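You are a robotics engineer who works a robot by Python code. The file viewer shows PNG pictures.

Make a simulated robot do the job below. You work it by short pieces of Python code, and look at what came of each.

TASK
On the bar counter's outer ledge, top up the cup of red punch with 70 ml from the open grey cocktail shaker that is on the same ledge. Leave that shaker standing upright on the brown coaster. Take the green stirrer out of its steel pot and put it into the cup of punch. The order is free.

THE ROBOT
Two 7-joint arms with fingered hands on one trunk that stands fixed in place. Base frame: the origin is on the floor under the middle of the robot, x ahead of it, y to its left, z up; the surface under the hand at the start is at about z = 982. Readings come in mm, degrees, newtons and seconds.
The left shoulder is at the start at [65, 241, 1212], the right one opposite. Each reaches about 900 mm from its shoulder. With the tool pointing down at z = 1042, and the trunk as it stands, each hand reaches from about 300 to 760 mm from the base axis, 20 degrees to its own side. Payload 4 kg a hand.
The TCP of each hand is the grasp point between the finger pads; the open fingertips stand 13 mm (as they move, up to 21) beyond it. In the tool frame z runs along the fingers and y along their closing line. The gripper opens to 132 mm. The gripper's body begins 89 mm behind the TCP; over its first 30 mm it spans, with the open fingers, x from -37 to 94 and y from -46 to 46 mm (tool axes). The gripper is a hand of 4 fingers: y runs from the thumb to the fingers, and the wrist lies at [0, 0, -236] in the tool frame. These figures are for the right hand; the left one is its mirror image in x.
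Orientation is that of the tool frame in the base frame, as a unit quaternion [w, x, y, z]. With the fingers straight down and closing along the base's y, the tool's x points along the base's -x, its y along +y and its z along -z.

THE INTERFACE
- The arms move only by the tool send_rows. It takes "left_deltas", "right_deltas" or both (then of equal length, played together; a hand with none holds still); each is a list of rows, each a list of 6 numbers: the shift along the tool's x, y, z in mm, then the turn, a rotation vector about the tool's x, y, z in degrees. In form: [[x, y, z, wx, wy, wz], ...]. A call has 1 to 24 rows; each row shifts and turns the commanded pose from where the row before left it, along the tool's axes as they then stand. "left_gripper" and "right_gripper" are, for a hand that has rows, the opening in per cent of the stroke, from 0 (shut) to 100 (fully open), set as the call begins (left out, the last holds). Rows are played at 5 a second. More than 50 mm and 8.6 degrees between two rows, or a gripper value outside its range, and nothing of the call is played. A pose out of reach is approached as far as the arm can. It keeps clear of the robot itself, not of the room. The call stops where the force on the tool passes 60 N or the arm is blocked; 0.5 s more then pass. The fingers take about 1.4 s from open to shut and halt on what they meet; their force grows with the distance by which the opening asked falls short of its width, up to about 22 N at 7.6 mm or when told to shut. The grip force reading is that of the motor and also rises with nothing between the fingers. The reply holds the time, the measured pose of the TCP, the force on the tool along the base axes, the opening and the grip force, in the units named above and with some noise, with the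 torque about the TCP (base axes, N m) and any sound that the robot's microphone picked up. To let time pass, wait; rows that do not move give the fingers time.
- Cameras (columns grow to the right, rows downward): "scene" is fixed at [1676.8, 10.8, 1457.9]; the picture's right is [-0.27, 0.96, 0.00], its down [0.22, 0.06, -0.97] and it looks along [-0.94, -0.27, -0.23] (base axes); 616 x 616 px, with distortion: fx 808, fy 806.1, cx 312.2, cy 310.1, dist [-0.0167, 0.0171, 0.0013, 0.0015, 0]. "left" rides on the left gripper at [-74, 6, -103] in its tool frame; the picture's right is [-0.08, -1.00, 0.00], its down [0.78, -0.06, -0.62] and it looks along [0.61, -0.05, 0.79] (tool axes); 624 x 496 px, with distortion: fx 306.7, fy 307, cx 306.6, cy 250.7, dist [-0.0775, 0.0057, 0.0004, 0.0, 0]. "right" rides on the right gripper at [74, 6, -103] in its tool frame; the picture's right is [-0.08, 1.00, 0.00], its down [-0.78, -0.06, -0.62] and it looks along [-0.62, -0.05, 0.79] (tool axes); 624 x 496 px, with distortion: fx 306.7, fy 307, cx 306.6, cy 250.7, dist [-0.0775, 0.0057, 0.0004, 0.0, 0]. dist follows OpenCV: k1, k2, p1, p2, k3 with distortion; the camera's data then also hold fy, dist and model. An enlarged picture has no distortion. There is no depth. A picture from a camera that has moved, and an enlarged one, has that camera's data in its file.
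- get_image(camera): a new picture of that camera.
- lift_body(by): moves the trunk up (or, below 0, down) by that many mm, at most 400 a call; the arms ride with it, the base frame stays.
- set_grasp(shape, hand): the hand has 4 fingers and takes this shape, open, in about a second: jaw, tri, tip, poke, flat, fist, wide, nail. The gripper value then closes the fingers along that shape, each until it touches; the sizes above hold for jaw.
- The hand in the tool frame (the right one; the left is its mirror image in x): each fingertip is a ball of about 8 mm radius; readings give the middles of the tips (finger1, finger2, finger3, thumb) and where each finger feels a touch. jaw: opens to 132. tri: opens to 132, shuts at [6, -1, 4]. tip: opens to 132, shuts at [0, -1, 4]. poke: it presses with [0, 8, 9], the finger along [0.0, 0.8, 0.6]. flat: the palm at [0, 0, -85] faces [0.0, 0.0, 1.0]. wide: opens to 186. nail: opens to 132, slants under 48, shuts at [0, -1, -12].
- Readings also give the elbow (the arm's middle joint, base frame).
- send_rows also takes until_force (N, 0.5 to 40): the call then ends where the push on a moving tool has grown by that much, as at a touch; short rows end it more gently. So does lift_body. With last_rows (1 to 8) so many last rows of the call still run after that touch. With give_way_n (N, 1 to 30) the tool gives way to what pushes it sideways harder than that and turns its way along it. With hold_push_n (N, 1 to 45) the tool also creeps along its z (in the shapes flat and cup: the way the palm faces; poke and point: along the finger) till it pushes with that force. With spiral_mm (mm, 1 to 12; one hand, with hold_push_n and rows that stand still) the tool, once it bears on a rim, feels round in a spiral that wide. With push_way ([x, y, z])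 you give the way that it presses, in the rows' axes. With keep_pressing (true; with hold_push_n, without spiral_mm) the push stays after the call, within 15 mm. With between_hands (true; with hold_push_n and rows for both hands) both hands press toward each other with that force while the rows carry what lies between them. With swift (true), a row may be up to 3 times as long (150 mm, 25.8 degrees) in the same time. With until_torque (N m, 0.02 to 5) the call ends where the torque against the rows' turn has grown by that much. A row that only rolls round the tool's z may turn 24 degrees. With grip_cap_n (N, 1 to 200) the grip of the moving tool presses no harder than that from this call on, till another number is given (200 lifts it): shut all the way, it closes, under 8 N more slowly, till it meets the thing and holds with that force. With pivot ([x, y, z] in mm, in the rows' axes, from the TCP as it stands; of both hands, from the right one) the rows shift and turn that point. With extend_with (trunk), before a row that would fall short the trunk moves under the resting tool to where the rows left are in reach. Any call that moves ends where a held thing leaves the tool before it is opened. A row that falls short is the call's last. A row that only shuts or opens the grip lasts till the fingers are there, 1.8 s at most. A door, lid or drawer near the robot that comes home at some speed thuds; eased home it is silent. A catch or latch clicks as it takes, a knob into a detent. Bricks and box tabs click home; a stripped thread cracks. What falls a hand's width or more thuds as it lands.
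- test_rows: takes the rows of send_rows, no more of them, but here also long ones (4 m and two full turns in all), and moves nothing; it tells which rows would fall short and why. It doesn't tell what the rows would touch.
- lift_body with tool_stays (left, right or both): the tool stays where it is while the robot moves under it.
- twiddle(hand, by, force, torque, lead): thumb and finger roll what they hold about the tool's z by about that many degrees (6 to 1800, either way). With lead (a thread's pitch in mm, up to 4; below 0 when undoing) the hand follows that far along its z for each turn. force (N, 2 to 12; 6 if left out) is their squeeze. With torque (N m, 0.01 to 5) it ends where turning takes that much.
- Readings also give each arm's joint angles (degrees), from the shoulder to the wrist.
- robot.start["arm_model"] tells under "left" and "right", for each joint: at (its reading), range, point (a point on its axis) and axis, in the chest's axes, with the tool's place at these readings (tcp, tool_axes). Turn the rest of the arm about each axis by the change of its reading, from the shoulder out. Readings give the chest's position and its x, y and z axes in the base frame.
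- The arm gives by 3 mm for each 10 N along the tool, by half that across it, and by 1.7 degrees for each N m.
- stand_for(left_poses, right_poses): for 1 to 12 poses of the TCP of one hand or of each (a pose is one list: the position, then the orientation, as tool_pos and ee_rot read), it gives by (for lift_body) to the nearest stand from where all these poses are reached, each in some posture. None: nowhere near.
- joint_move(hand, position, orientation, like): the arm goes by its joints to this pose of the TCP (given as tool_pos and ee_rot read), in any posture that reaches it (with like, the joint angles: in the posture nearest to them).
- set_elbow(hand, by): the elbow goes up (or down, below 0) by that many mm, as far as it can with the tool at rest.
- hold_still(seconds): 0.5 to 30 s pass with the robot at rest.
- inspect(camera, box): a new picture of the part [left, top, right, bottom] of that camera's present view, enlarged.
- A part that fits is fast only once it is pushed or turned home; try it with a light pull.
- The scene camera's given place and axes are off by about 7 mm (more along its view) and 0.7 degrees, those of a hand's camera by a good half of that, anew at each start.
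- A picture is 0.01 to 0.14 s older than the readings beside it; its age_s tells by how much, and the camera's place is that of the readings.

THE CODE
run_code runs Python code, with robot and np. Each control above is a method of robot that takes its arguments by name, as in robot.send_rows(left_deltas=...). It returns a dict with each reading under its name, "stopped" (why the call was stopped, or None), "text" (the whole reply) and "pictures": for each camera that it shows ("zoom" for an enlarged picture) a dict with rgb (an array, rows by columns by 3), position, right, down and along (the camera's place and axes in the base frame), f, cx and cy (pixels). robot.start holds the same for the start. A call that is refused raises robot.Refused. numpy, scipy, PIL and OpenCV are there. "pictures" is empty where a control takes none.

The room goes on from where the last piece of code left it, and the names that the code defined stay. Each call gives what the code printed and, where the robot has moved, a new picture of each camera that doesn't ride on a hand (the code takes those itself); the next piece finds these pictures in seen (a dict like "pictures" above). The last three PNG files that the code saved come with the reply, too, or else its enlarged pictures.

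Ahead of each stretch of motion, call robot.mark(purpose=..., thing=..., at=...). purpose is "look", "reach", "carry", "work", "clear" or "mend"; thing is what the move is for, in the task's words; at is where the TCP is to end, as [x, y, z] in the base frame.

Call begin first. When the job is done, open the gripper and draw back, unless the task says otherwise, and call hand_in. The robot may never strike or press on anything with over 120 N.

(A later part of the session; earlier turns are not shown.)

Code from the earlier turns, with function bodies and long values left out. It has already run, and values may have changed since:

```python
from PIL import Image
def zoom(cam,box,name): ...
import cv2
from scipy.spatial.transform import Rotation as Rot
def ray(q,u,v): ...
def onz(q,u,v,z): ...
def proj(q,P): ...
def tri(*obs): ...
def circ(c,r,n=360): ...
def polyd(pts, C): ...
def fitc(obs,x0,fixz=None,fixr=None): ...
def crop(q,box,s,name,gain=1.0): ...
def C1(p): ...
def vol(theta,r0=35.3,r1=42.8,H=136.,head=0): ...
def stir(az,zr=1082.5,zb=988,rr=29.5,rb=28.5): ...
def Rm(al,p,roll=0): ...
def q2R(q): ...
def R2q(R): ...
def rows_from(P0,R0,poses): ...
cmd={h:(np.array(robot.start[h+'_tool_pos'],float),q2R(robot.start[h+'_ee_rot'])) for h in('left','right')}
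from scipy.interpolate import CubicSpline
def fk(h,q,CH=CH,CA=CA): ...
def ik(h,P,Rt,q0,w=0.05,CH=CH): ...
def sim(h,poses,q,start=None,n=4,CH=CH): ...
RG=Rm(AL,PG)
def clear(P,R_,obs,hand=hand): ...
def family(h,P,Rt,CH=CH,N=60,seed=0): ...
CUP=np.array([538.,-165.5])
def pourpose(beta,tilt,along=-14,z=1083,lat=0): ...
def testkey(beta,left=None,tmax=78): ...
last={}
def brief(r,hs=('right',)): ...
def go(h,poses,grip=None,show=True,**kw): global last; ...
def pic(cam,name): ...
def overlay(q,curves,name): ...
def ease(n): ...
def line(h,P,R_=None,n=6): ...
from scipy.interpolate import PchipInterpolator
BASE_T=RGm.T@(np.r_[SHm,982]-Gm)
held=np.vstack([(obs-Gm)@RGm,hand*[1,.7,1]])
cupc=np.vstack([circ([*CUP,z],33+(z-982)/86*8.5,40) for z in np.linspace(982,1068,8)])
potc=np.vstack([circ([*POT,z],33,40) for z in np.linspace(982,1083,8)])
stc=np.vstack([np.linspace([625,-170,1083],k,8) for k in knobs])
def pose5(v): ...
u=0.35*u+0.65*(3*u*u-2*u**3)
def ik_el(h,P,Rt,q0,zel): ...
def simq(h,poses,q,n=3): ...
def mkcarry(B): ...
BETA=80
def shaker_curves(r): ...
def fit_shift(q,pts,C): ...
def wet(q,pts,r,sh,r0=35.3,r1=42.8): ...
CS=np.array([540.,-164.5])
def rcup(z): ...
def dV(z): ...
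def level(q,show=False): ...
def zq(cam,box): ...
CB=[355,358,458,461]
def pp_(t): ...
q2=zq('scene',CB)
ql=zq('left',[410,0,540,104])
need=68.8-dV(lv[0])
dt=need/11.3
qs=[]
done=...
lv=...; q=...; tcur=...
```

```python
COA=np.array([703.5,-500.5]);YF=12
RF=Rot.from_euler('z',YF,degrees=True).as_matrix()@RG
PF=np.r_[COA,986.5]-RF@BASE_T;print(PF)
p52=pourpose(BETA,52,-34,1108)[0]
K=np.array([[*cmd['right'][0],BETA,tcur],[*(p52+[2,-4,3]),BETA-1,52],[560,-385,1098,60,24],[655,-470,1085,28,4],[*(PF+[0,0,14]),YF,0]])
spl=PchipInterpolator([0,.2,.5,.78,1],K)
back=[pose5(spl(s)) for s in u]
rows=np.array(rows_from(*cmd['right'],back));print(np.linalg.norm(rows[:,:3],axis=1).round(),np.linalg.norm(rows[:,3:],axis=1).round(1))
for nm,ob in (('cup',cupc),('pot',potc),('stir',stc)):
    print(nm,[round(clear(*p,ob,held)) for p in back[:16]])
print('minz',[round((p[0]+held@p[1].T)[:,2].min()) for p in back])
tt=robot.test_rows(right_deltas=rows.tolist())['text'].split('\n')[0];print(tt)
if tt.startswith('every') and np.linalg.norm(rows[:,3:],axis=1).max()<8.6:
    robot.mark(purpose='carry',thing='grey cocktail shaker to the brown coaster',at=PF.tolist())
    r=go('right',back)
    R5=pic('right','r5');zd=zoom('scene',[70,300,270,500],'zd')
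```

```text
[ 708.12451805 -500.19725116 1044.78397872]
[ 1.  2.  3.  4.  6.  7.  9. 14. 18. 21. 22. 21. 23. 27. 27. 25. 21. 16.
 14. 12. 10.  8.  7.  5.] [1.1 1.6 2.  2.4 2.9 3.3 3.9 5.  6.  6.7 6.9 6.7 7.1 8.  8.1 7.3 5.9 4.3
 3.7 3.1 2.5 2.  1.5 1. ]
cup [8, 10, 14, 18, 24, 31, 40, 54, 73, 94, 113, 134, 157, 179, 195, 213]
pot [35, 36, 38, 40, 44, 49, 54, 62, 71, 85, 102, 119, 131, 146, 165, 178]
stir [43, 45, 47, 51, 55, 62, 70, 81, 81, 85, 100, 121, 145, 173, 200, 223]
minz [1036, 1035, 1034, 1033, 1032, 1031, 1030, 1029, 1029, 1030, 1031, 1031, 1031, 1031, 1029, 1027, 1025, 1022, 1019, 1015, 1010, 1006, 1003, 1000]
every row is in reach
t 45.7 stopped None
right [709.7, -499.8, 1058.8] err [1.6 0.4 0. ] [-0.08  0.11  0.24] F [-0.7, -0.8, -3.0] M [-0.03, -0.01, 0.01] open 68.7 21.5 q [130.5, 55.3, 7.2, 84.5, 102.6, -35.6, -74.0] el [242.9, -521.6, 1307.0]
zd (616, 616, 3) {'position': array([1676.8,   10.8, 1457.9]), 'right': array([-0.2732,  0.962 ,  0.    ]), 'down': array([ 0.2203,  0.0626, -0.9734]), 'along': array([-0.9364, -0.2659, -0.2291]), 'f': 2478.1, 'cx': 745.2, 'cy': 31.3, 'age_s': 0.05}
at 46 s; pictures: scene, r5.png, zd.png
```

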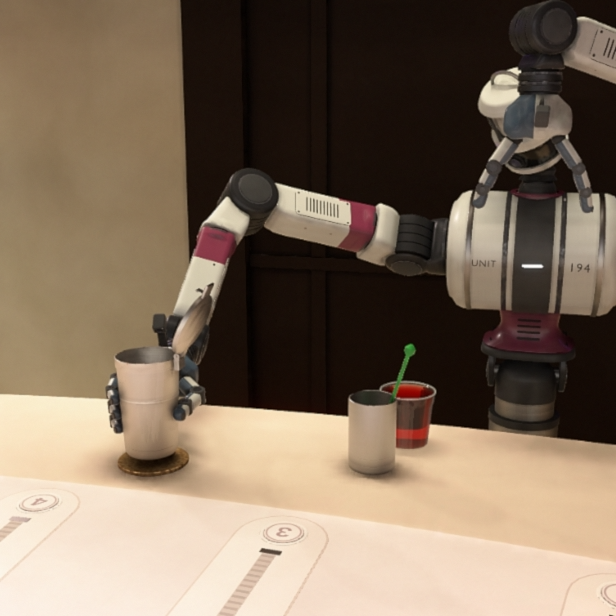

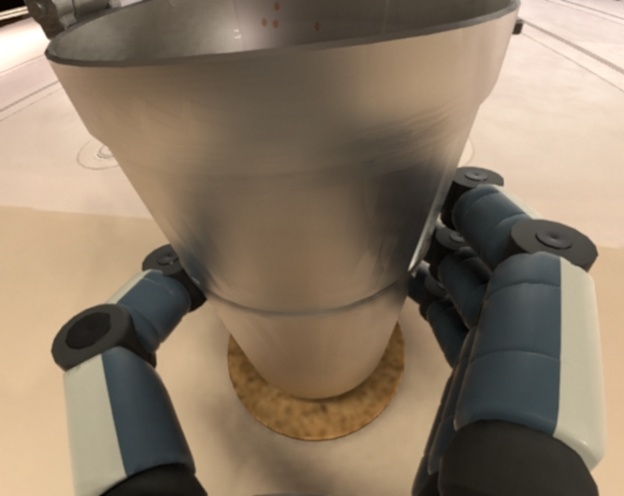

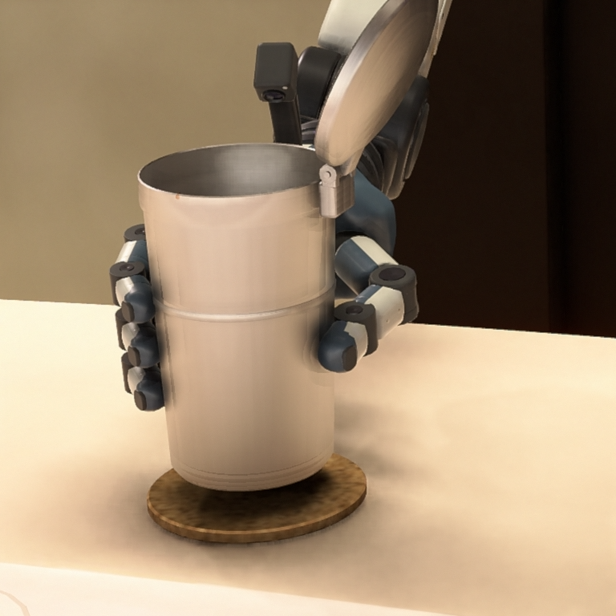

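```python
print('coaster hand',fitc([(R5,[(229,350),(230,380),(245,410),(275,432),(315,440),(355,430),(388,403),(404,368),(400,330)])],[703,-500,984,50],fixz=984))
print('coaster scene',fitc([(zd,[(148,500),(160,519),(200,532),(245,535),(300,527),(345,509),(366,483),(355,463)])],[703,-500,986.5,50],fixz=986.5))
cv,T=shaker_curves(last)
print('base pred',cv[1].mean(0))
print('base scene',fitc([(zd,[(172,467),(185,481),(215,489),(250,491),(290,484),(320,469),(332,453)])],[703,-500,1000.5,36],fixz=1000.5))
print('rim scene',fitc([(zd,[(139,176),(150,160),(190,148),(240,143),(290,146),(320,186),(270,195),(220,198),(170,193),(147,185)])],[703,-500,1140,44],fixz=1140.2))
print('base hand',fitc([(R5,[(262,376),(280,391),(315,399),(345,393),(367,377)])],[703,-500,1000.5,36],fixz=1000.5,fixr=36.5))
```

```text
coaster hand (array([ 699.6, -500.3,  984. ,   50.6]), np.float64(0.47))
coaster scene (array([ 705.7, -500.8,  986.5,   50. ]), np.float64(0.26))
base pred [ 704.96063152 -500.20667404 1000.52588051]
base scene (array([ 703.9, -503.8, 1000.5,   36.5]), np.float64(0.28))
rim scene (array([ 702.2, -502.9, 1140.2,   45.3]), np.float64(0.67))
base hand (array([ 700.2, -501.6, 1000.5,   36.5]), np.float64(0.13))
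at 46 s; pictures: none, as the robot has not moved
```

```python
P0=cmd['right'][0].copy()
ps=[(P0+[0.3*min(1,d/8),2*min(1,d/8),-d],RF) for d in (3,6,9,11,12.5,14,15,16,17,18)]
r=go('right',ps,until_force=3.5);print(r['text'][:200])
r2=robot.hold_still(seconds=0.5);print(r2['right_wrist_force'],r2.get('right_mean force'),r2['right_tool_pos'])
zd=zoom('scene',[70,300,270,500],'zd')
```

```text
t 47.7 stopped stopped in row 8 (right hand): the force on the tool changed by as much as was asked; the commanded pose now lies on the row's line, as far along as the tool got
right [708.4, -497.3, 1045.8] err [0. 0. 0.] [0. 0. 0.] F [0.0, 0.8, 0.7] M [-0.07, -0.05, -0.02] open 68.6 21.9 q [127.8, 55.2, 8.3, 84.0, 103.8, -36.8, -75.4] el [247.7, -523.4, 1302.4]
t: 47.7
left_tool_pos: [459.4, -4.0, 1342.6]
left_ee_rot: [0.0, 0.001, 1.0, 0.0]
left_wrist_force: [0.0, 0.2, 1.2]
left_moment: [0.01, 0.04, -0.02]
left_opening: 131.9
left_gripper_force: 0.1
left_sha
[0.5, 0.1, 0.1] [-0.42, 0.3, 0.35] [708.4, -497.3, 1045.8]
zd (616, 616, 3) {'position': array([1676.8,   10.8, 1457.9]), 'right': array([-0.2732,  0.962 ,  0.    ]), 'down': array([ 0.2203,  0.0626, -0.9734]), 'along': array([-0.9364, -0.2659, -0.2291]), 'f': 2478.1, 'cx': 745.2, 'cy': 31.3, 'age_s': 0.025}
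at 48 s; pictures: scene, zd.png
```

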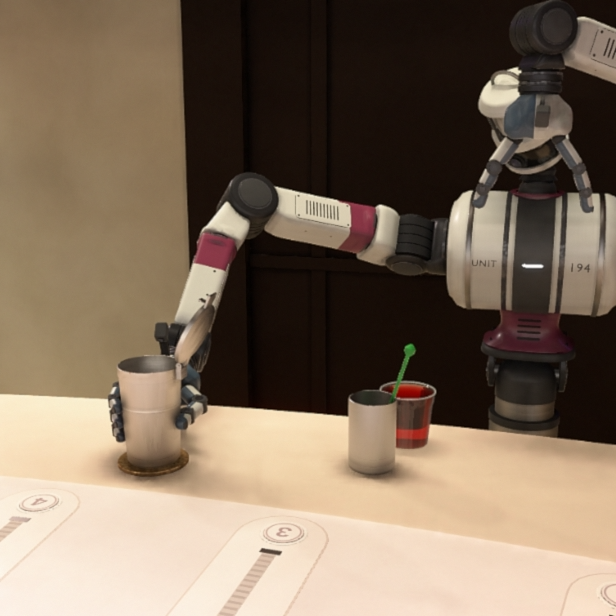

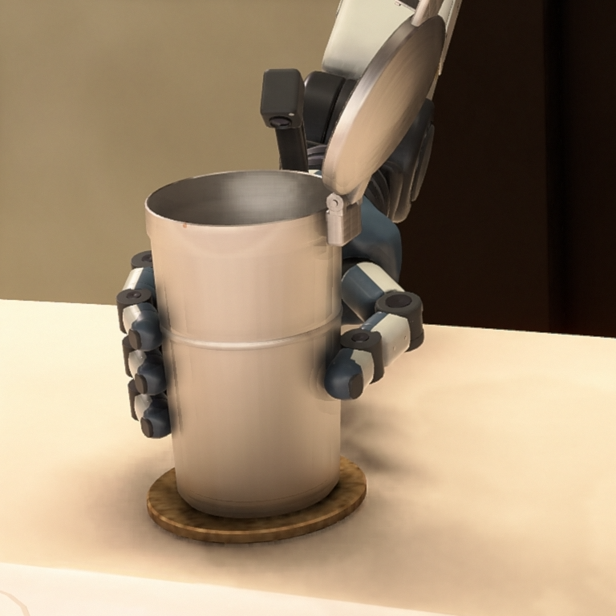

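```python
P0,R0=cmd['right'];zf=R0[:,2]
Pend=P0-zf*150+[0,0,25]
robot.mark(purpose='clear',thing='grey cocktail shaker',at=Pend.tolist())
ps=[(P0,R0)]*4+[(P0-zf*150*s+np.array([0,0,25])*s*s,R0) for s in ease(10)]
r=go('right',ps,grip=100)
R6=pic('right','r6');zd=zoom('scene',[70,280,280,490],'zd');z8b=zoom('scene',[350,330,453,433],'z8b')
```

```text
t 52.8 stopped None
right [564.7, -528.3, 1097.0] err [0.7 0.  0. ] [ 0.14  0.18 -0.02] F [0.5, -0.6, -0.2] M [0.0, 0.05, 0.01] open 131.7 0.1 q [163.7, 51.4, -34.5, 107.7, 100.3, -50.2, -74.2] el [153.1, -521.9, 1392.8]
zd (616, 616, 3) {'position': array([1676.8,   10.8, 1457.9]), 'right': array([-0.2732,  0.962 ,  0.    ]), 'down': array([ 0.2203,  0.0626, -0.9734]), 'along': array([-0.9364, -0.2659, -0.2291]), 'f': 2359.6, 'cx': 709.7, 'cy': 88.5, 'age_s': 0.029}
z8b (616, 616, 3) {'position': array([1676.8,   10.8, 1457.9]), 'right': array([-0.2732,  0.962 ,  0.    ]), 'down': array([ 0.2203,  0.0626, -0.9734]), 'along': array([-0.9364, -0.2659, -0.2291]), 'f': 4820.5, 'cx': -224.8, 'cy': -118.9, 'age_s': 0.029}
at 53 s; pictures: scene, r6.png, zd.png, z8b.png
```

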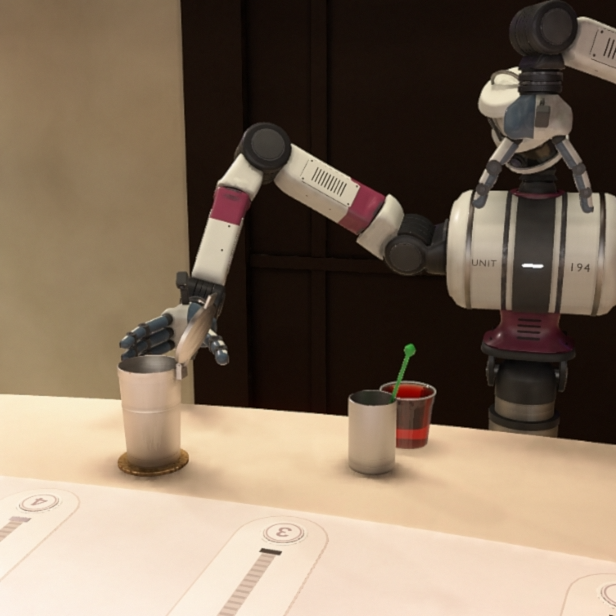

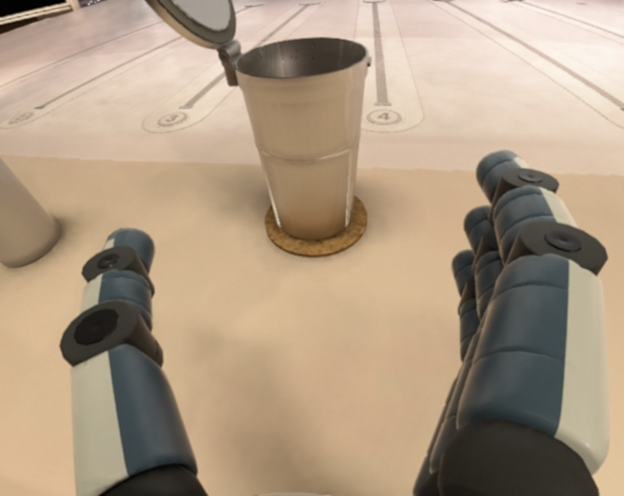

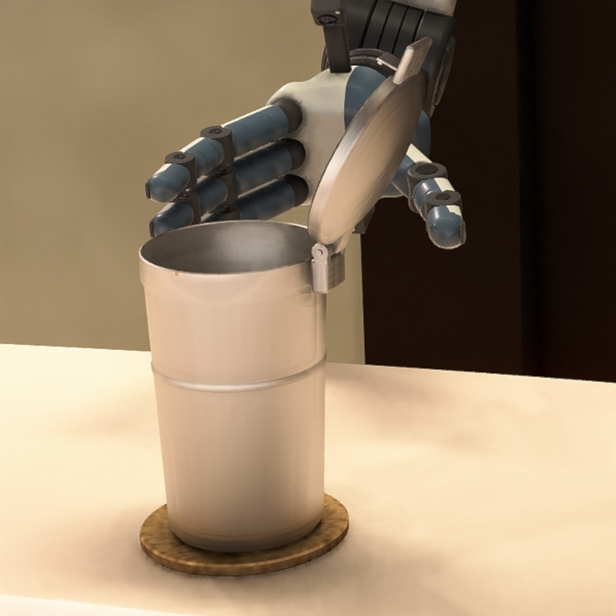

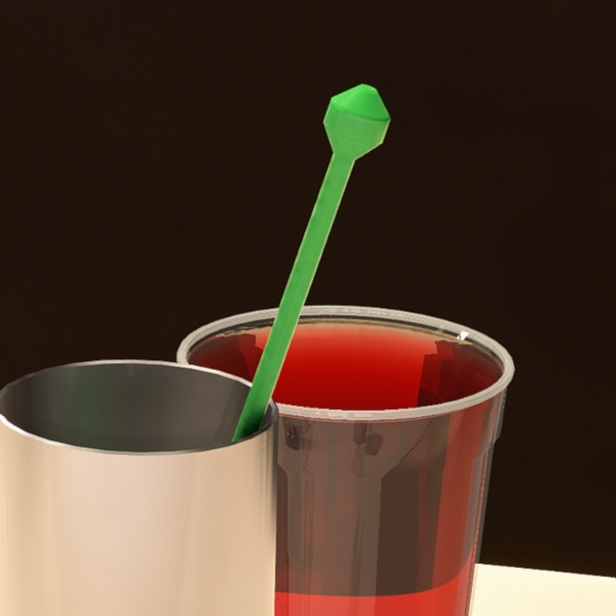

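```python
def RL(h,p,roll=0):  # left hand, camera side (-x) up/forward
    return Rm(h,p)@Rot.from_rotvec([0,0,np.radians(180+roll)]).as_matrix()
print(RL(0,90).round(2),cmd['left'][1].round(2))
o,dd=ray(z8b,327,205);SG=o+dd*(617-o[0])/dd[0];print(SG)
HD=-65;RS=RL(HD,45);preS=SG-RS[:,2]*80
P0=cmd['left'][0]
sp=CubicSpline([0,.5,1],[P0,(P0+preS)/2+[8,0,12],preS])
appL=[(sp(s),RL(HD*s,90-45*s)) for s in ease(16)]
rows=np.array(rows_from(*cmd['left'],appL));print(np.linalg.norm(rows[:,:3],axis=1).round(),np.linalg.norm(rows[:,3:],axis=1).round(1))
e=np.array([np.cos(np.radians(115)),np.sin(np.radians(115)),0])
cupend=np.r_[CUP,1105]+e*60
key=appL[1::2]+[(SG,RS),(SG+[0,0,60],RS),(SG+[0,0,125],RS),(cupend+e*60+[0,0,110],RL(HD,30)),(cupend,RL(HD,25)),(cupend+e*70+[0,0,50],RL(HD,25))]
print(robot.test_rows(left_deltas=rows_from(*cmd['left'],key))['text'].split('\n')[0])
_=sim('left',key,np.array(last['left_joint angles']),n=2)
```

```text
[[-1. -0.  0.]
 [-0.  1.  0.]
 [-0. -0. -1.]] [[-1.  0.  0.]
 [ 0.  1.  0.]
 [ 0.  0. -1.]]
[ 617.         -157.78352683 1130.34631593]
[ 2.  7. 11. 14. 17. 19. 20. 21. 22. 21. 20. 18. 16. 12.  8.  3.] [0.8 2.5 3.9 5.1 6.  6.7 7.1 7.4 7.4 7.1 6.7 6.  5.1 3.9 2.5 0.9]
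every row is in reach
1 [ 466.   -9. 1338.] [142.   6.  80.  65. 134. 105. -32.] 0.0 el [ 298.  244. 1466.] wr [ 458.   -8. 1574.] 589
2 [ 485.  -20. 1325.] [141.   6.  80.  68. 130. 100. -38.] 0.0 el [ 303.  246. 1462.] wr [ 456.  -15. 1559.] 582
3 [ 509.  -37. 1304.] [139.   8.  81.  73. 123.  91. -45.] 0.0 el [ 312.  257. 1452.] wr [ 454.  -16. 1533.] 566
4 [ 534.  -55. 1277.] [135.  11.  82.  80. 116.  79. -53.] 0.0 el [ 326.  276. 1435.] wr [ 458.   -7. 1495.] 543
5 [ 558.  -74. 1247.] [129.  15.  83.  86. 110.  67. -61.] 0.0 el [ 344.  299. 1406.] wr [ 471.   10. 1450.] 523
6 [ 576.  -91. 1218.] [122.  18.  84.  89. 106.  57. -71.] 0.0 el [ 362.  317. 1370.] wr [ 493.   28. 1404.] 514
7 [ 589. -102. 1196.] [116.  19.  86.  89. 105.  51. -81.] 0.0 el [ 375.  326. 1337.] wr [ 513.   41. 1368.] 515
8 [ 593. -107. 1187.] [113.  20.  87.  88. 105.  49. -85.] 0.0 el [ 380.  328. 1323.] wr [ 522.   45. 1354.] 517
9 [ 617. -158. 1130.] [108.  11.  84.  79. 102.  44. -86.] 0.0 el [ 398.  275. 1294.] wr [ 546.   -6. 1297.] 547
10 [ 617. -158. 1190.] [112.  10.  88.  75. 106.  50. -89.] 0.0 el [ 392.  269. 1319.] wr [ 546.   -6. 1357.] 560
11 [ 617. -158. 1255.] [116.   8.  92.  69. 111.  57. -92.] 0.0 el [ 383.  256. 1346.] wr [ 546.   -6. 1422.] 580
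12 [ 487.  -57. 1215.] [113.  40.  91. 122.  84.  37. -60.] 0.1 el [ 331.  438. 1306.] wr [ 401.  129. 1333.] 374
13 [ 513. -111. 1105.] [ 92.  32.  91. 119.  51.  33. -48.] 0.0 el [ 372.  397. 1204.] wr [ 422.   83. 1205.] 390
14 [ 483.  -48. 1155.] [100.  44.  92. 128.  63.  33. -52.] 0.0 el [ 331.  458. 1241.] wr [ 392.  146. 1255.] 343
at 53 s; pictures: scene
```

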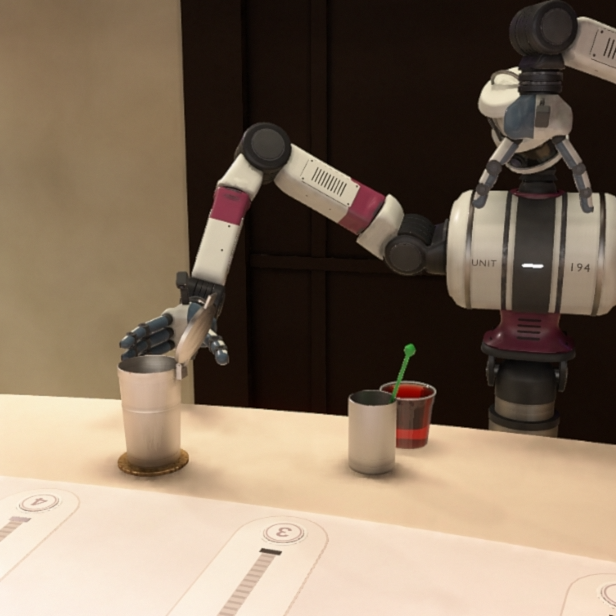

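```python
robot.mark(purpose='reach',thing='green stirrer',at=SG.tolist())
r=go('left',appL,grip=42);print(r['left_fingertips'])
L7=pic('left','l7')
c=proj(L7,SG)[0];print(c)
ze=zoom('left',[int(c[0])-100,max(0,int(c[1])-90),int(c[0])+100,max(0,int(c[1])-90)+160],'ze')
zf_=zoom('scene',[340,250,520,430],'zf')
```

```text
t 56.2 stopped None
left [595.7, -105.5, 1189.0] err [2.6 1.  2.1] [0.05 0.16 0.32] F [-0.7, 0.9, 0.0] M [0.01, 0.01, 0.0] open 55.7 0.0 q [112.8, 19.6, 86.8, 87.6, 105.2, 49.4, -85.6] el [380.6, 326.2, 1326.0]
[[-23.4, 35.8, 5.3], [-0.6, 35.1, 4.5], [22.6, 35.2, 4.7], [0.0, -38.0, 3.3]]
[311.31733468 163.55964624]
ze (497, 624, 3) {'position': array([ 592.2,  -83.6, 1314.2]), 'right': array([-0.8785, -0.4743,  0.0567]), 'down': array([-0.4776,  0.8707, -0.1172]), 'along': array([ 0.0062, -0.13  , -0.9915]), 'f': 913.9, 'cx': 298.0, 'cy': 549.3, 'age_s': 0.018}
zf (616, 616, 3) {'position': array([1676.8,   10.8, 1457.9]), 'right': array([-0.2732,  0.962 ,  0.    ]), 'down': array([ 0.2203,  0.0626, -0.9734]), 'along': array([-0.9364, -0.2659, -0.2291]), 'f': 2758.3, 'cx': -94.3, 'cy': 205.8, 'age_s': 0.025}
at 56 s; pictures: scene, l7.png, ze.png, zf.png
```

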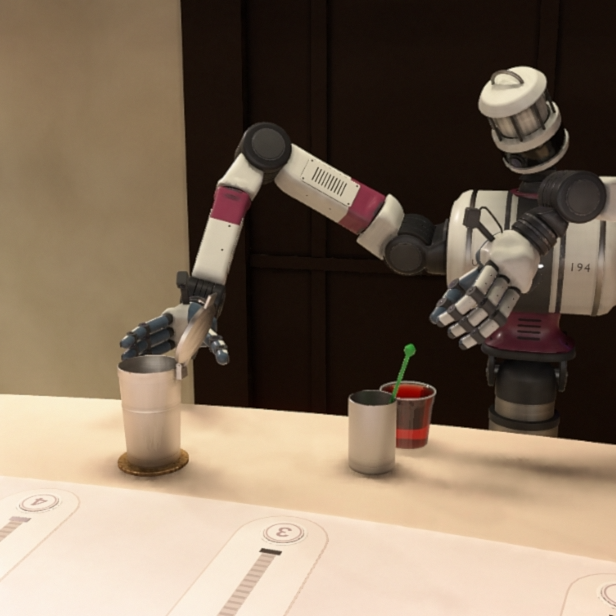

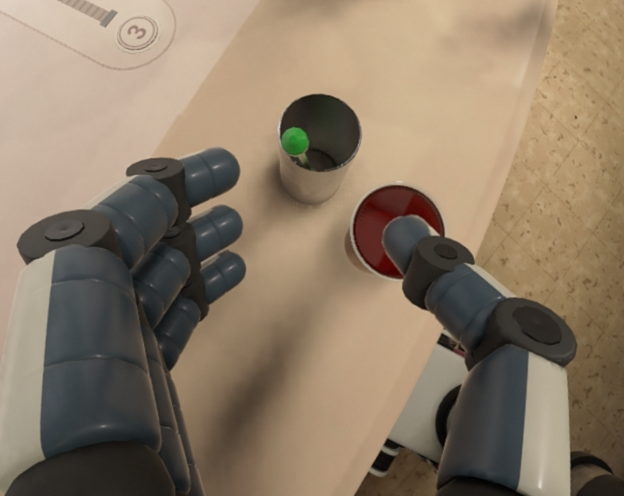

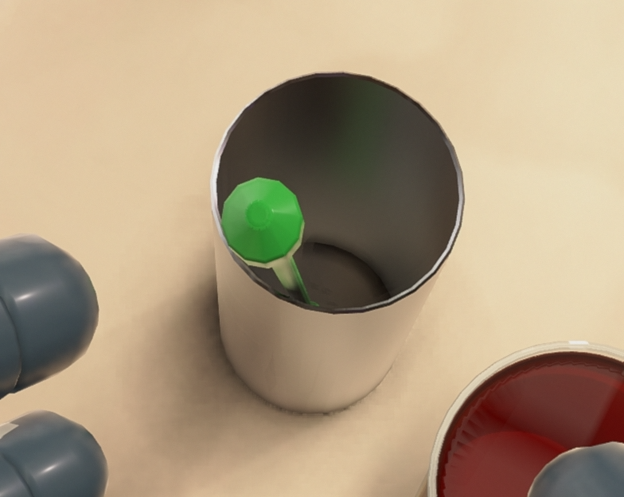

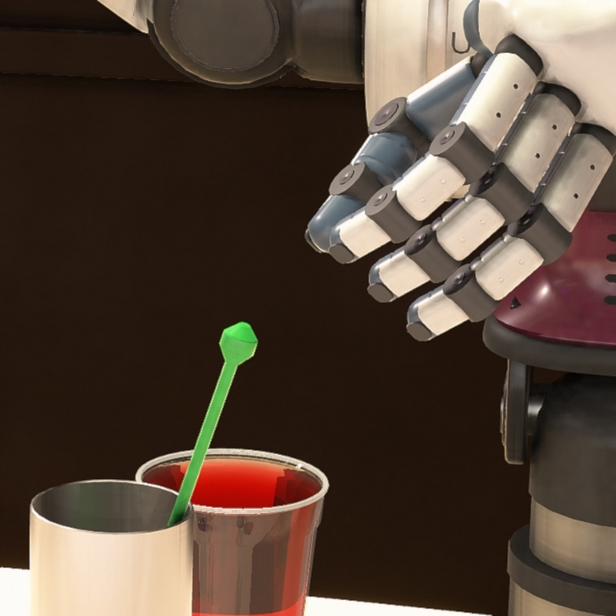

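```python
print('knob',tri((z8b,357,123),(ze,263,222)))
print('top',tri((z8b,368,87),(ze,260,215)))
# rod line = intersection of two planes
def plane(q,p1,p2):
    o,a=ray(q,*p1);_,b=ray(q,*p2);n=np.cross(a,b);return o,n/np.linalg.norm(n)
o1,n1=plane(z8b,(343,158),(247,435));o2,n2=plane(ze,(283,262),(303,298))
d=np.cross(n1,n2);d/=np.linalg.norm(d);d*=np.sign(d[2]);print('dir',d,np.degrees(np.arccos(d[2])),np.degrees(np.arctan2(d[1],d[0])))
potrim=[(215,185),(232,128),(280,85),(340,73),(400,90),(445,135),(463,200),(445,262),(395,302),(335,311),(270,291),(228,245)]
print('pot rim L',fitc([(ze,potrim)],[631,-198,1082.5,33],fixz=1082.5),fitc([(ze,potrim)],[631,-198,1082.5,33],fixr=32.6))
print('pot base L',fitc([(ze,[(222,345),(245,388),(280,408),(315,413),(350,404),(385,375)])],[631,-198,982,33],fixz=982,fixr=33))
print('cup rim L',fitc([(L7,[(350,228),(360,200),(378,187),(398,182),(422,190),(440,212),(356,252),(372,272),(392,279)])],[538,-165,1067,40.5],fixz=1067))
P=np.array(last['left_tool_pos']);R_=q2R(last['left_ee_rot']);tips=P+np.array(last['left_fingertips'])@R_.T
print(tips.round(1))
def balls(q,Ps,rad,name,base=None):
    im=q['rgb'].copy()
    for p in Ps:
        c=proj(q,p)[0];dz=(p-q['position'])@q['along']
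        cv2.circle(im,(int(round(c[0])),int(round(c[1]))),int(round(rad*q['f']/dz)),(0,255,255),1)
    Image.fromarray(im).save(name+'.png')
zg=zoom('left',[170,100,460,330],'zg')
balls(zg,tips,8,'b1');balls(zf_,tips,8,'b2')
```

```text
knob (array([ 627.3177909 , -152.03009921, 1154.49714315]), [np.float64(2.434517152800774), np.float64(2.4345171528008724)])
top (array([ 626.57038912, -149.55891047, 1162.81901563]), [np.float64(2.0926533997570718), np.float64(2.0926533997570482)])
dir [-0.00326632  0.28690013  0.95795493] 16.67357416959766 90.65227686696348
pot rim L (array([ 629.8, -204.8, 1082.5,   33.8]), np.float64(0.25)) (array([ 628.5, -200.4, 1090.9,   32.6]), np.float64(0.25))
pot base L (array([ 630.6, -202.9,  982. ,   33. ]), np.float64(0.42))
cup rim L (array([ 533.8, -168.5, 1067. ,   41.6]), np.float64(0.51))
[[ 636.8 -108.5 1201.7]
 [ 629.   -93.7 1186.2]
 [ 622.1  -79.  1169.6]
 [ 562.3 -123.9 1186.7]]
zg (497, 624, 3) {'position': array([ 592.2,  -83.6, 1314.2]), 'right': array([-0.8785, -0.4743,  0.0567]), 'down': array([-0.4776,  0.8707, -0.1172]), 'along': array([ 0.0062, -0.13  , -0.9915]), 'f': 634.7, 'cx': 293.0, 'cy': 326.5, 'age_s': 0.018}
at 56 s; pictures: zg.png, b1.png, b2.png
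```

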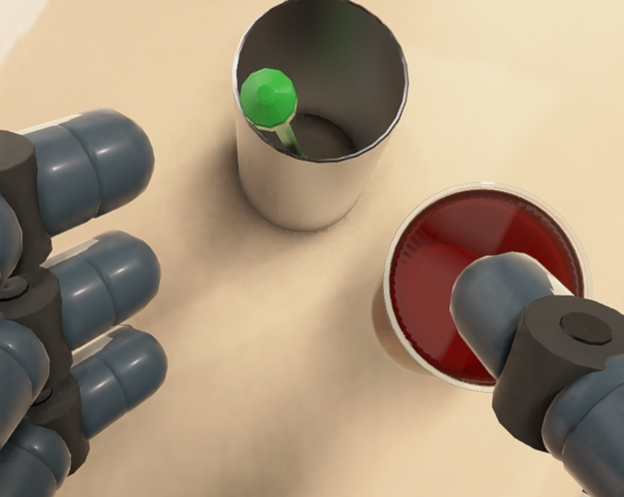

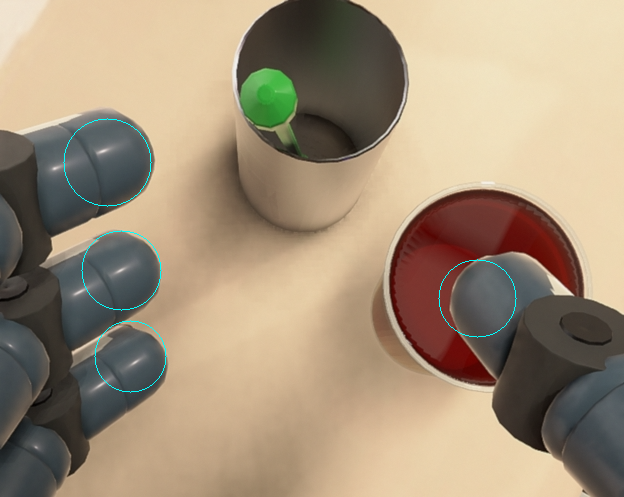

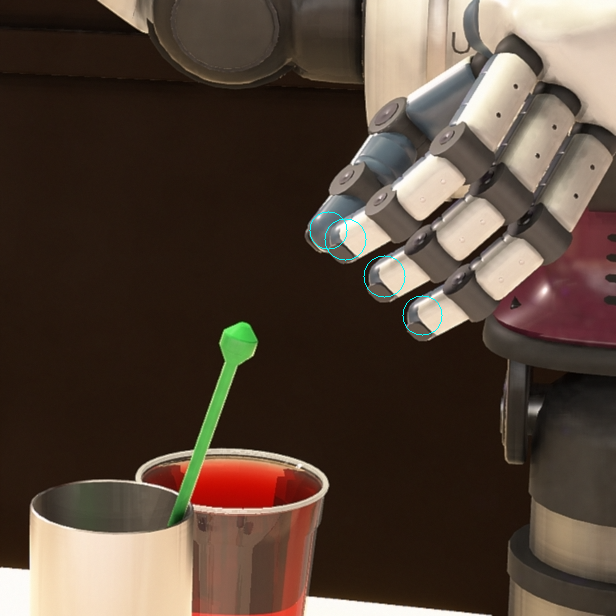

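```python
o,dd=ray(z8b,357,123);KN=o+dd*(628.3-o[0])/dd[0];KN[2]-=0.7
D=d.copy();PIN=KN-D*22;print(KN,PIN)
zt=RL(-75,45)[:,2];yt=np.cross(D,zt);yt/=np.linalg.norm(yt);yt*=np.sign(yt[0]);RS=np.stack([np.cross(yt,zt),yt,zt],1)
print(np.degrees(Rot.from_matrix(cmd['left'][1].T@RS).as_rotvec()),RS.T@D)
PIN_T=np.array([0,-1,4.])
SG=PIN-RS@PIN_T
robot.mark(purpose='reach',thing='green stirrer',at=SG.tolist())
P0,R0=cmd['left'];rv=Rot.from_matrix(R0.T@RS).as_rotvec()
sp=CubicSpline([0,.5,1],[P0,SG-zt*38,SG])
ps=[(sp(s),R0@Rot.from_rotvec(rv*min(1,s*1.3)).as_matrix()) for s in ease(9)]
r=go('left',ps,grip=33)
zh=zoom('left',[200,130,440,320],'zh');zi=zoom('scene',[360,300,480,420],'zi')
P=np.array(r['left_tool_pos']);R_=q2R(r['left_ee_rot']);tips=P+np.array(r['left_fingertips'])@R_.T;print(r['left_fingertips'])
balls(zi,tips,8,'b2')
```

```text
[ 628.3        -149.65265727 1153.09738513] [ 628.37185906 -155.96446017 1132.0223767 ]
[ 7.04770342  0.5182616  -1.3297544 ] [-4.86050655e-01 -8.07925064e-18 -8.73930639e-01]
t 58.3 stopped None
left [627.4, -152.6, 1136.3] err [-1.2  0.3  1.6] [-0.22  0.23 -0.01] F [-0.4, 0.4, 0.7] M [0.02, -0.01, 0.04] open 43.8 0.1 q [103.0, 9.8, 90.0, 69.9, 111.7, 51.4, -100.2] el [402.0, 269.8, 1271.9]
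zh (497, 624, 3) {'position': array([ 639. , -126. , 1259.4]), 'right': array([-0.901 , -0.403 ,  0.1606]), 'down': array([-0.4218,  0.9004, -0.1065]), 'along': array([-0.1017, -0.1637, -0.9813]), 'f': 777.3, 'cx': 276.2, 'cy': 316.0, 'age_s': 0.037}
zi (616, 616, 3) {'position': array([1676.8,   10.8, 1457.9]), 'right': array([-0.2732,  0.962 ,  0.    ]), 'down': array([ 0.2203,  0.0626, -0.9734]), 'along': array([-0.9364, -0.2659, -0.2291]), 'f': 4137.5, 'cx': -243.9, 'cy': 52.0, 'age_s': 0.044}
[[-22.8, 29.0, 4.9], [0.2, 29.0, 5.6], [22.9, 29.6, 5.0], [0.1, -30.3, 3.4]]
at 58 s; pictures: scene, zh.png, zi.png, b2.png
```

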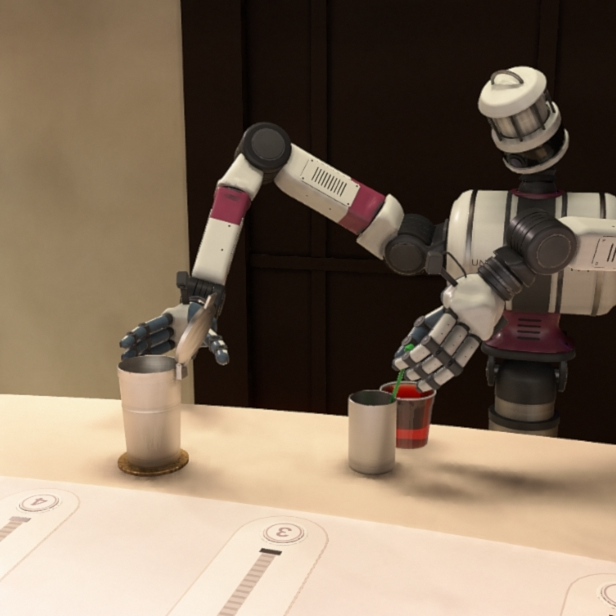

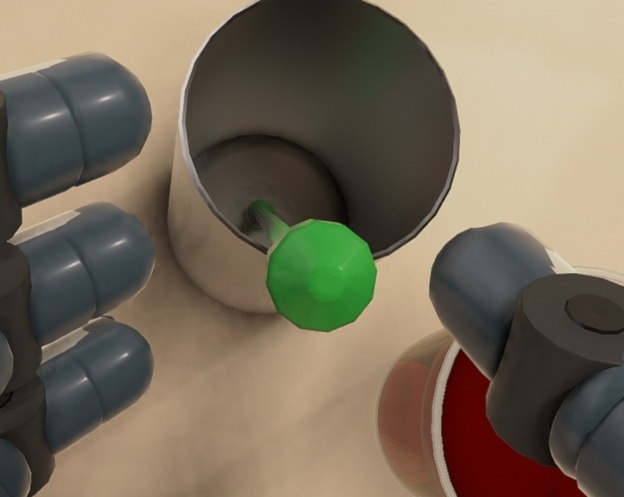

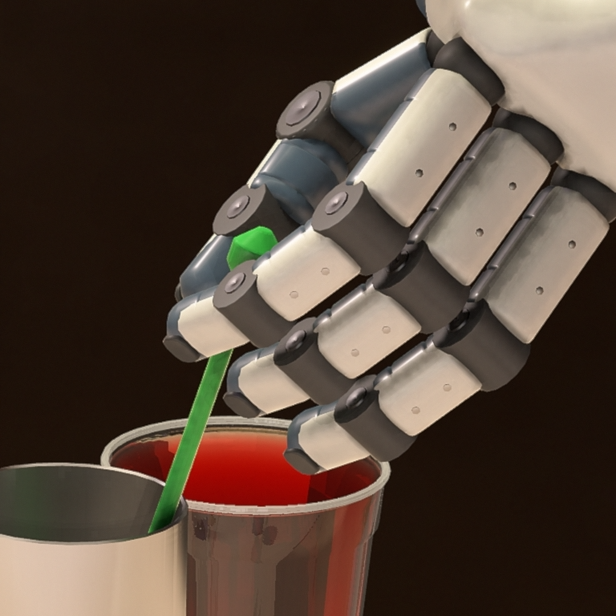

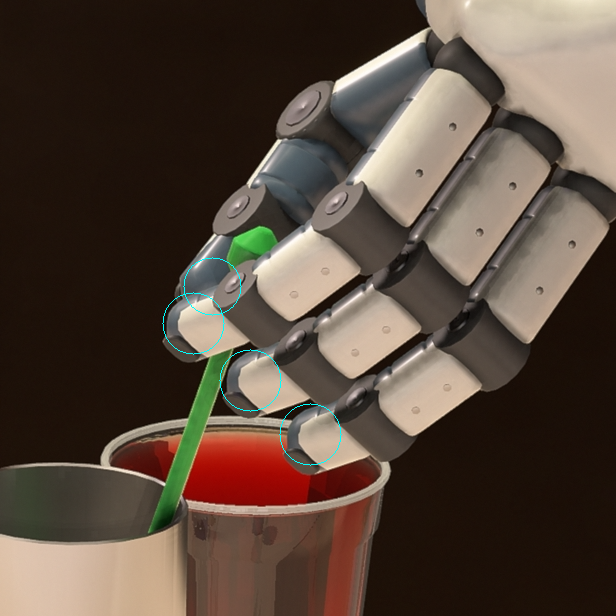

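```python
P1=cmd['left'][0]+[-1.2,-1.4,0]
r=go('left',[(P1,RS)]*5,grip=0,grip_cap_n=10)
print(r['left_fingertips'],r.get('left_touch'))
zh=zoom('left',[200,130,440,320],'zh');zi=zoom('scene',[360,300,480,420],'zi')
```

```text
t 59.7 stopped None
left [626.4, -154.0, 1135.8] err [-1.   0.3  1.1] [-0.24  0.11 -0.07] F [-0.3, 0.0, -0.5] M [0.0, 0.0, -0.01] open 10.5 0.1 q [103.1, 9.6, 89.9, 70.0, 111.6, 51.2, -99.9] el [402.0, 269.8, 1271.9]
[[-23.0, 11.4, 4.3], [-0.2, 11.0, 4.2], [22.7, 10.7, 5.7], [0.5, -17.0, 3.0]] None
zh (497, 624, 3) {'position': array([ 637.1, -128.2, 1260.4]), 'right': array([-0.9007, -0.4042,  0.1592]), 'down': array([-0.4228,  0.8998, -0.1076]), 'along': array([-0.0998, -0.1642, -0.9814]), 'f': 777.3, 'cx': 276.2, 'cy': 316.0, 'age_s': 0.041}
zi (616, 616, 3) {'position': array([1676.8,   10.8, 1457.9]), 'right': array([-0.2732,  0.962 ,  0.    ]), 'down': array([ 0.2203,  0.0626, -0.9734]), 'along': array([-0.9364, -0.2659, -0.2291]), 'f': 4137.5, 'cx': -243.9, 'cy': 52.0, 'age_s': 0.048}
at 60 s; pictures: scene, zh.png, zi.png
```

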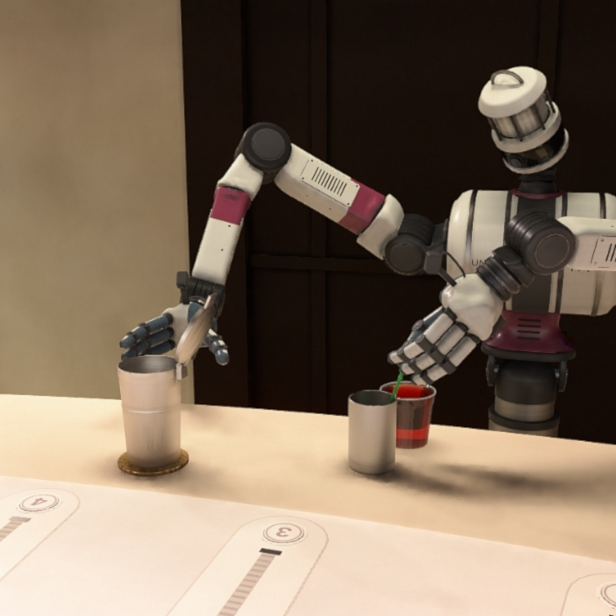

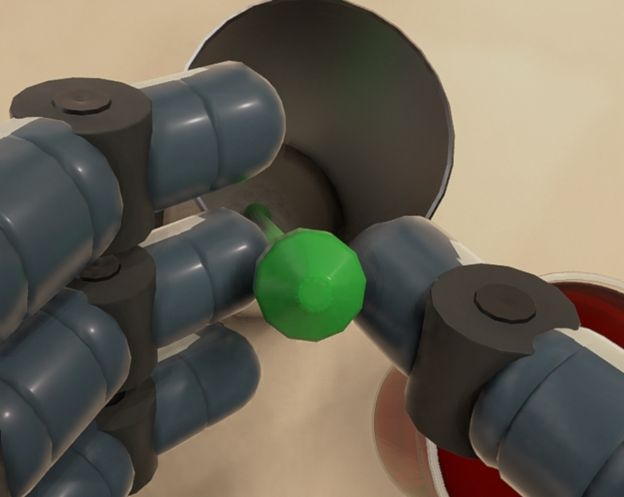

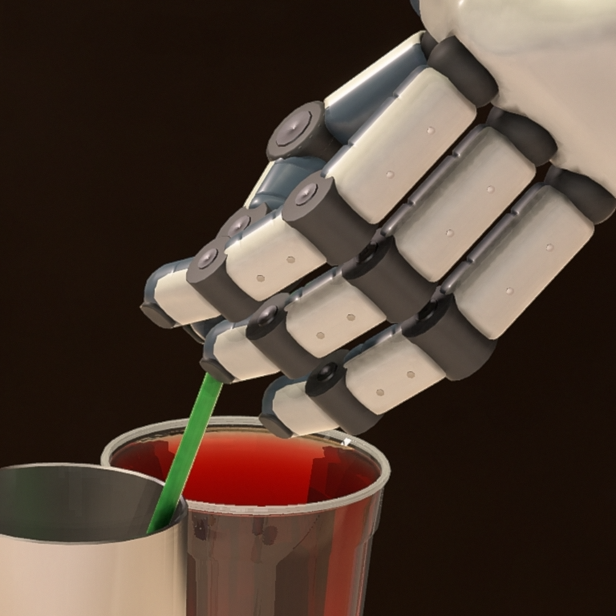

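```python
r=robot.hold_still(seconds=0.6);last=r;brief(r,('left',));print(r['left_fingertips'],r.get('left_touch'))
zh=zoom('left',[200,130,440,320],'zh');zi=zoom('scene',[360,300,480,420],'zi')
```

```text
t 60.5 stopped None
left [626.5, -154.0, 1135.7] err [-0.9  0.3  1. ] [-0.24  0.11 -0.07] F [0.6, 0.2, -0.4] M [-0.01, 0.01, 0.01] open 1.8 10.2 q [103.1, 9.6, 89.9, 70.1, 111.6, 51.2, -99.8] el [402.0, 269.8, 1271.9]
[[-22.6, 1.7, 3.9], [0.1, 8.0, 5.7], [22.5, 2.4, 3.9], [0.3, -10.4, 1.9]] [None, [1.2, 2.0, 3.7], None, [0.8, -2.7, 3.4]]
zh (497, 624, 3) {'position': array([ 637.2, -128.2, 1260.4]), 'right': array([-0.9007, -0.4043,  0.1592]), 'down': array([-0.4229,  0.8998, -0.1075]), 'along': array([-0.0998, -0.1642, -0.9814]), 'f': 777.3, 'cx': 276.2, 'cy': 316.0, 'age_s': 0.042}
zi (616, 616, 3) {'position': array([1676.8,   10.8, 1457.9]), 'right': array([-0.2732,  0.962 ,  0.    ]), 'down': array([ 0.2203,  0.0626, -0.9734]), 'along': array([-0.9364, -0.2659, -0.2291]), 'f': 4137.5, 'cx': -243.9, 'cy': 52.0, 'age_s': 0.049}
at 61 s; pictures: scene, zh.png, zi.png
```

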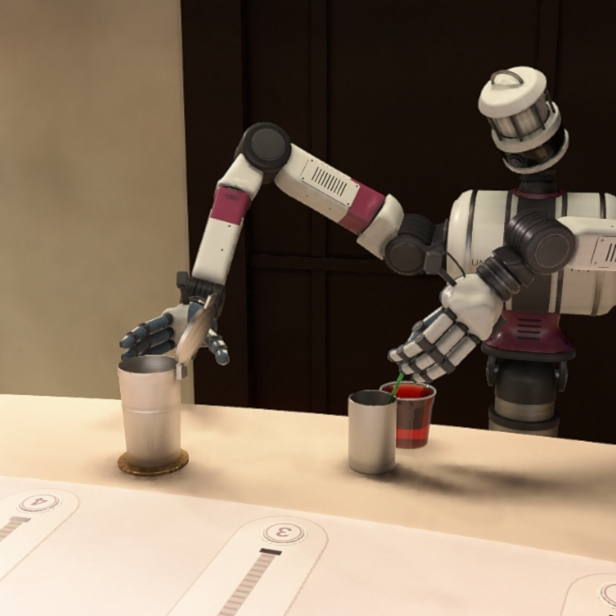

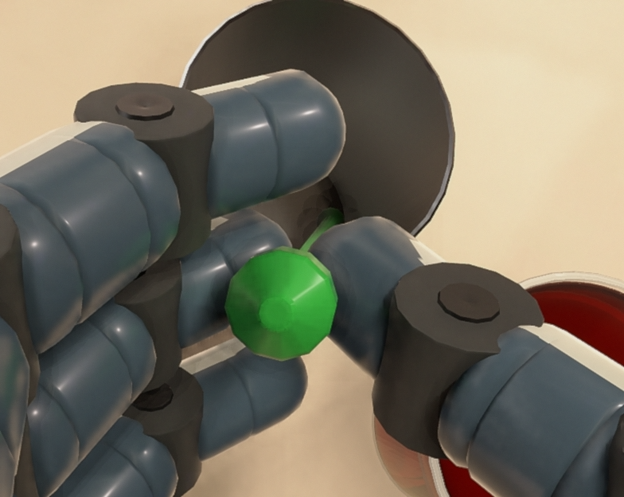

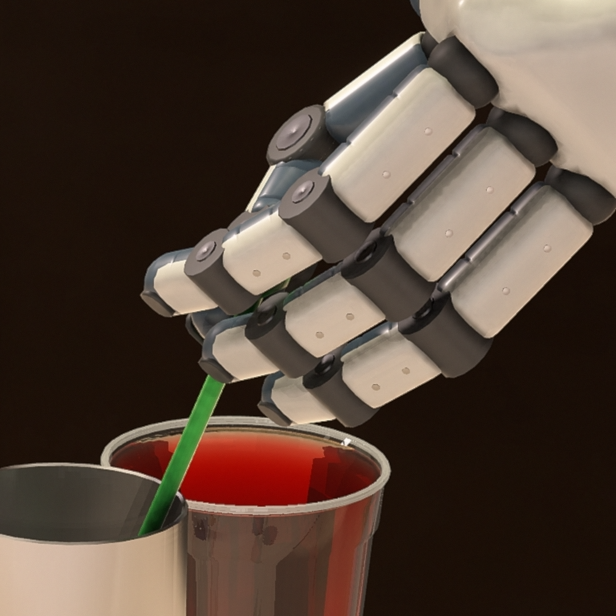

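```python
print(onz(zh,332,215,988))
P0=cmd['left'][0]
up=P0+[14,6,122]
ps=[(P0+np.array([14*min(1,s*3),6*min(1,s*3),122*s]),RS) for s in ease(11)]
print(robot.test_rows(left_deltas=rows_from(*cmd['left'],ps))['text'].split('\n')[0])
robot.mark(purpose='carry',thing='green stirrer',at=up.tolist())
r=go('left',ps);print(r['left_fingertips'],r.get('left_touch'))
zj=zoom('left',[200,130,440,320],'zj');zk=zoom('scene',[320,230,520,430],'zk')
```

```text
[ 605.99715214 -216.57034259  988.        ]
every row is in reach
t 63.1 stopped None
left [640.6, -146.0, 1257.1] err [-0.8  2.3  0.4] [-0.24  0.11 -0.07] F [0.6, 0.1, 0.2] M [0.02, 0.0, 0.0] open 1.3 9.8 q [111.6, 4.2, 96.7, 54.1, 118.0, 65.2, -105.2] el [389.3, 238.3, 1324.8]
[[-22.7, 0.5, 3.2], [0.6, 7.0, 6.1], [22.6, 0.9, 3.4], [0.3, -10.4, 1.9]] [None, [1.3, 1.5, 4.7], None, [0.2, -2.5, 3.2]]
zj (497, 624, 3) {'position': array([ 651.5, -122.5, 1380.3]), 'right': array([-0.9003, -0.404 ,  0.1615]), 'down': array([-0.4231,  0.8995, -0.1085]), 'along': array([-0.1015, -0.1662, -0.9809]), 'f': 777.3, 'cx': 276.2, 'cy': 316.0, 'age_s': 0.028}
zk (616, 616, 3) {'position': array([1676.8,   10.8, 1457.9]), 'right': array([-0.2732,  0.962 ,  0.    ]), 'down': array([ 0.2203,  0.0626, -0.9734]), 'along': array([-0.9364, -0.2659, -0.2291]), 'f': 2482.1, 'cx': -23.3, 'cy': 246.9, 'age_s': 0.034}
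at 63 s; pictures: scene, zj.png, zk.png
```

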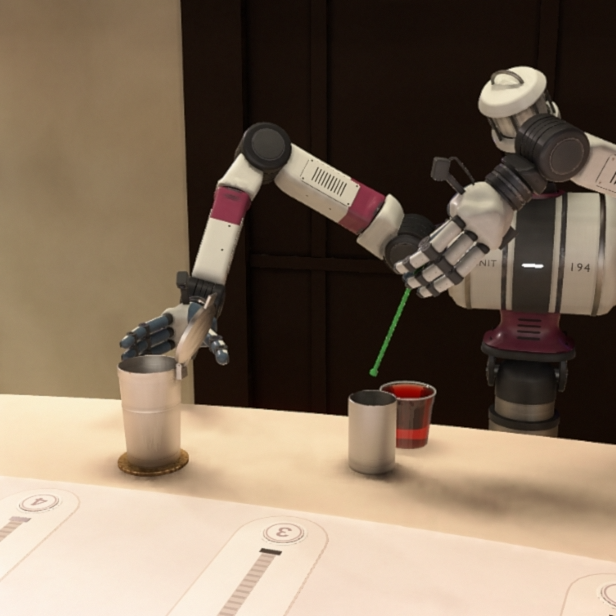

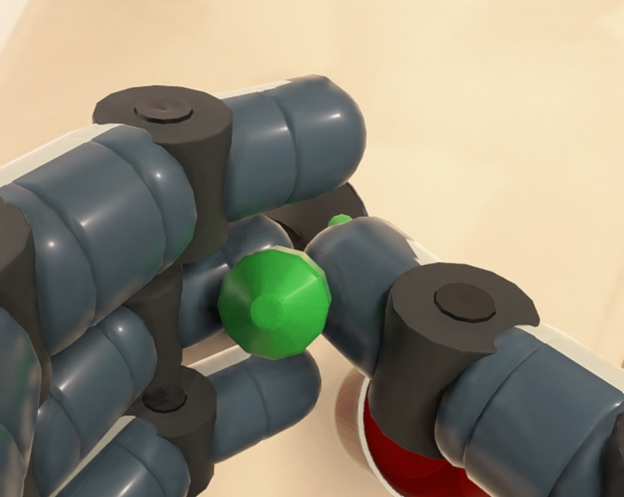

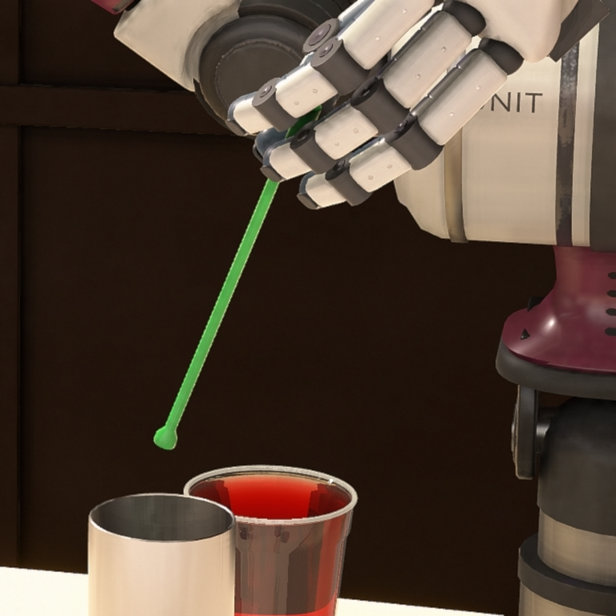

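```python
Pl=np.array(last['left_tool_pos']);Rl=q2R(last['left_ee_rot'])
B,e_=tri((zk,165,438),(zj,342,228));print(B,e_)
o,dd=ray(zk,165,438);B=o+dd*(B[0]+1.3-o[0])/dd[0];B[2]-=0.7
pin=Pl+Rl@np.array([0.7,-0.5,4]);Dv=pin-B;Ln=np.linalg.norm(Dv);Dv/=Ln
print(B,pin,Ln,np.degrees(np.arccos(Dv[2])),np.degrees(np.arctan2(Dv[1],Dv[0])),proj(zk,[B+Dv*s for s in (60,120,135)]))
B_T=Rl.T@(B-Pl);D_T=Rl.T@Dv;print(B_T,D_T)
CUPm=np.array([537.5,-165.])
def stirpose(ball,az,lean,Rref):
    dn=np.array([np.sin(np.radians(lean))*np.cos(np.radians(az)),np.sin(np.radians(lean))*np.sin(np.radians(az)),np.cos(np.radians(lean))])
    d0=Rref@D_T;ax=np.cross(d0,dn);R_=Rot.from_rotvec(ax/np.linalg.norm(ax)*np.arcsin(np.linalg.norm(ax))).as_matrix()@Rref
    return np.array(ball)-R_@B_T,R_
AZ=90;ea=np.array([np.cos(np.radians(AZ)),np.sin(np.radians(AZ))])
for rb,lean in ((0,24),(-12,30),(-20,34),(-26,37)):
    rrim=rb+(1068-990)*np.tan(np.radians(lean))
    Pp,Rp=stirpose([*(CUPm+ea*rb),990],AZ,lean,RS)
    print(rb,lean,'rod centre at rim r',round(rrim,1),'len',round(78/np.cos(np.radians(lean))),Pp.round(),Rp[:,2].round(2),(Pp+np.array([[23,0,4],[23,25,5],[37,40,-90]])@Rp.T).round())
```

```text
[ 615.32968145 -203.89381677 1115.2411087 ] [np.float64(2.3908376958931767), np.float64(2.3908376958931594)]
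[ 616.62968145 -201.3096591  1114.34763617] [ 640.63277762 -148.47735109 1253.84398138] 151.08484941618144 22.586902745531894 65.56646235692791 [[209.35703379 330.49560203]
 [255.90005416 215.81984739]
 [267.90665519 186.23719413]]
[ 72.75507819 -26.63532106 134.1984732 ] [-0.47691796  0.17298439 -0.86175731]
0 24 rod centre at rim r 34.7 len 85 [ 537. -101. 1131.] [ 0.32 -0.71 -0.63] [[ 532.  -91. 1111.]
 [ 555.  -81. 1110.]
 [ 535.    0. 1159.]]
-12 30 rod centre at rim r 33.0 len 90 [ 537.  -99. 1124.] [ 0.33 -0.77 -0.55] [[ 532.  -90. 1102.]
 [ 555.  -81. 1101.]
 [ 534.    5. 1141.]]
-20 34 rod centre at rim r 32.6 len 94 [ 537.  -97. 1118.] [ 0.33 -0.8  -0.5 ] [[ 532.  -91. 1096.]
 [ 555.  -81. 1094.]
 [ 534.    7. 1128.]]
-26 37 rod centre at rim r 32.8 len 98 [ 537.  -97. 1113.] [ 0.33 -0.83 -0.46] [[ 532.  -91. 1091.]
 [ 555.  -82. 1088.]
 [ 533.    8. 1118.]]
at 63 s; pictures: none, as the robot has not moved
```

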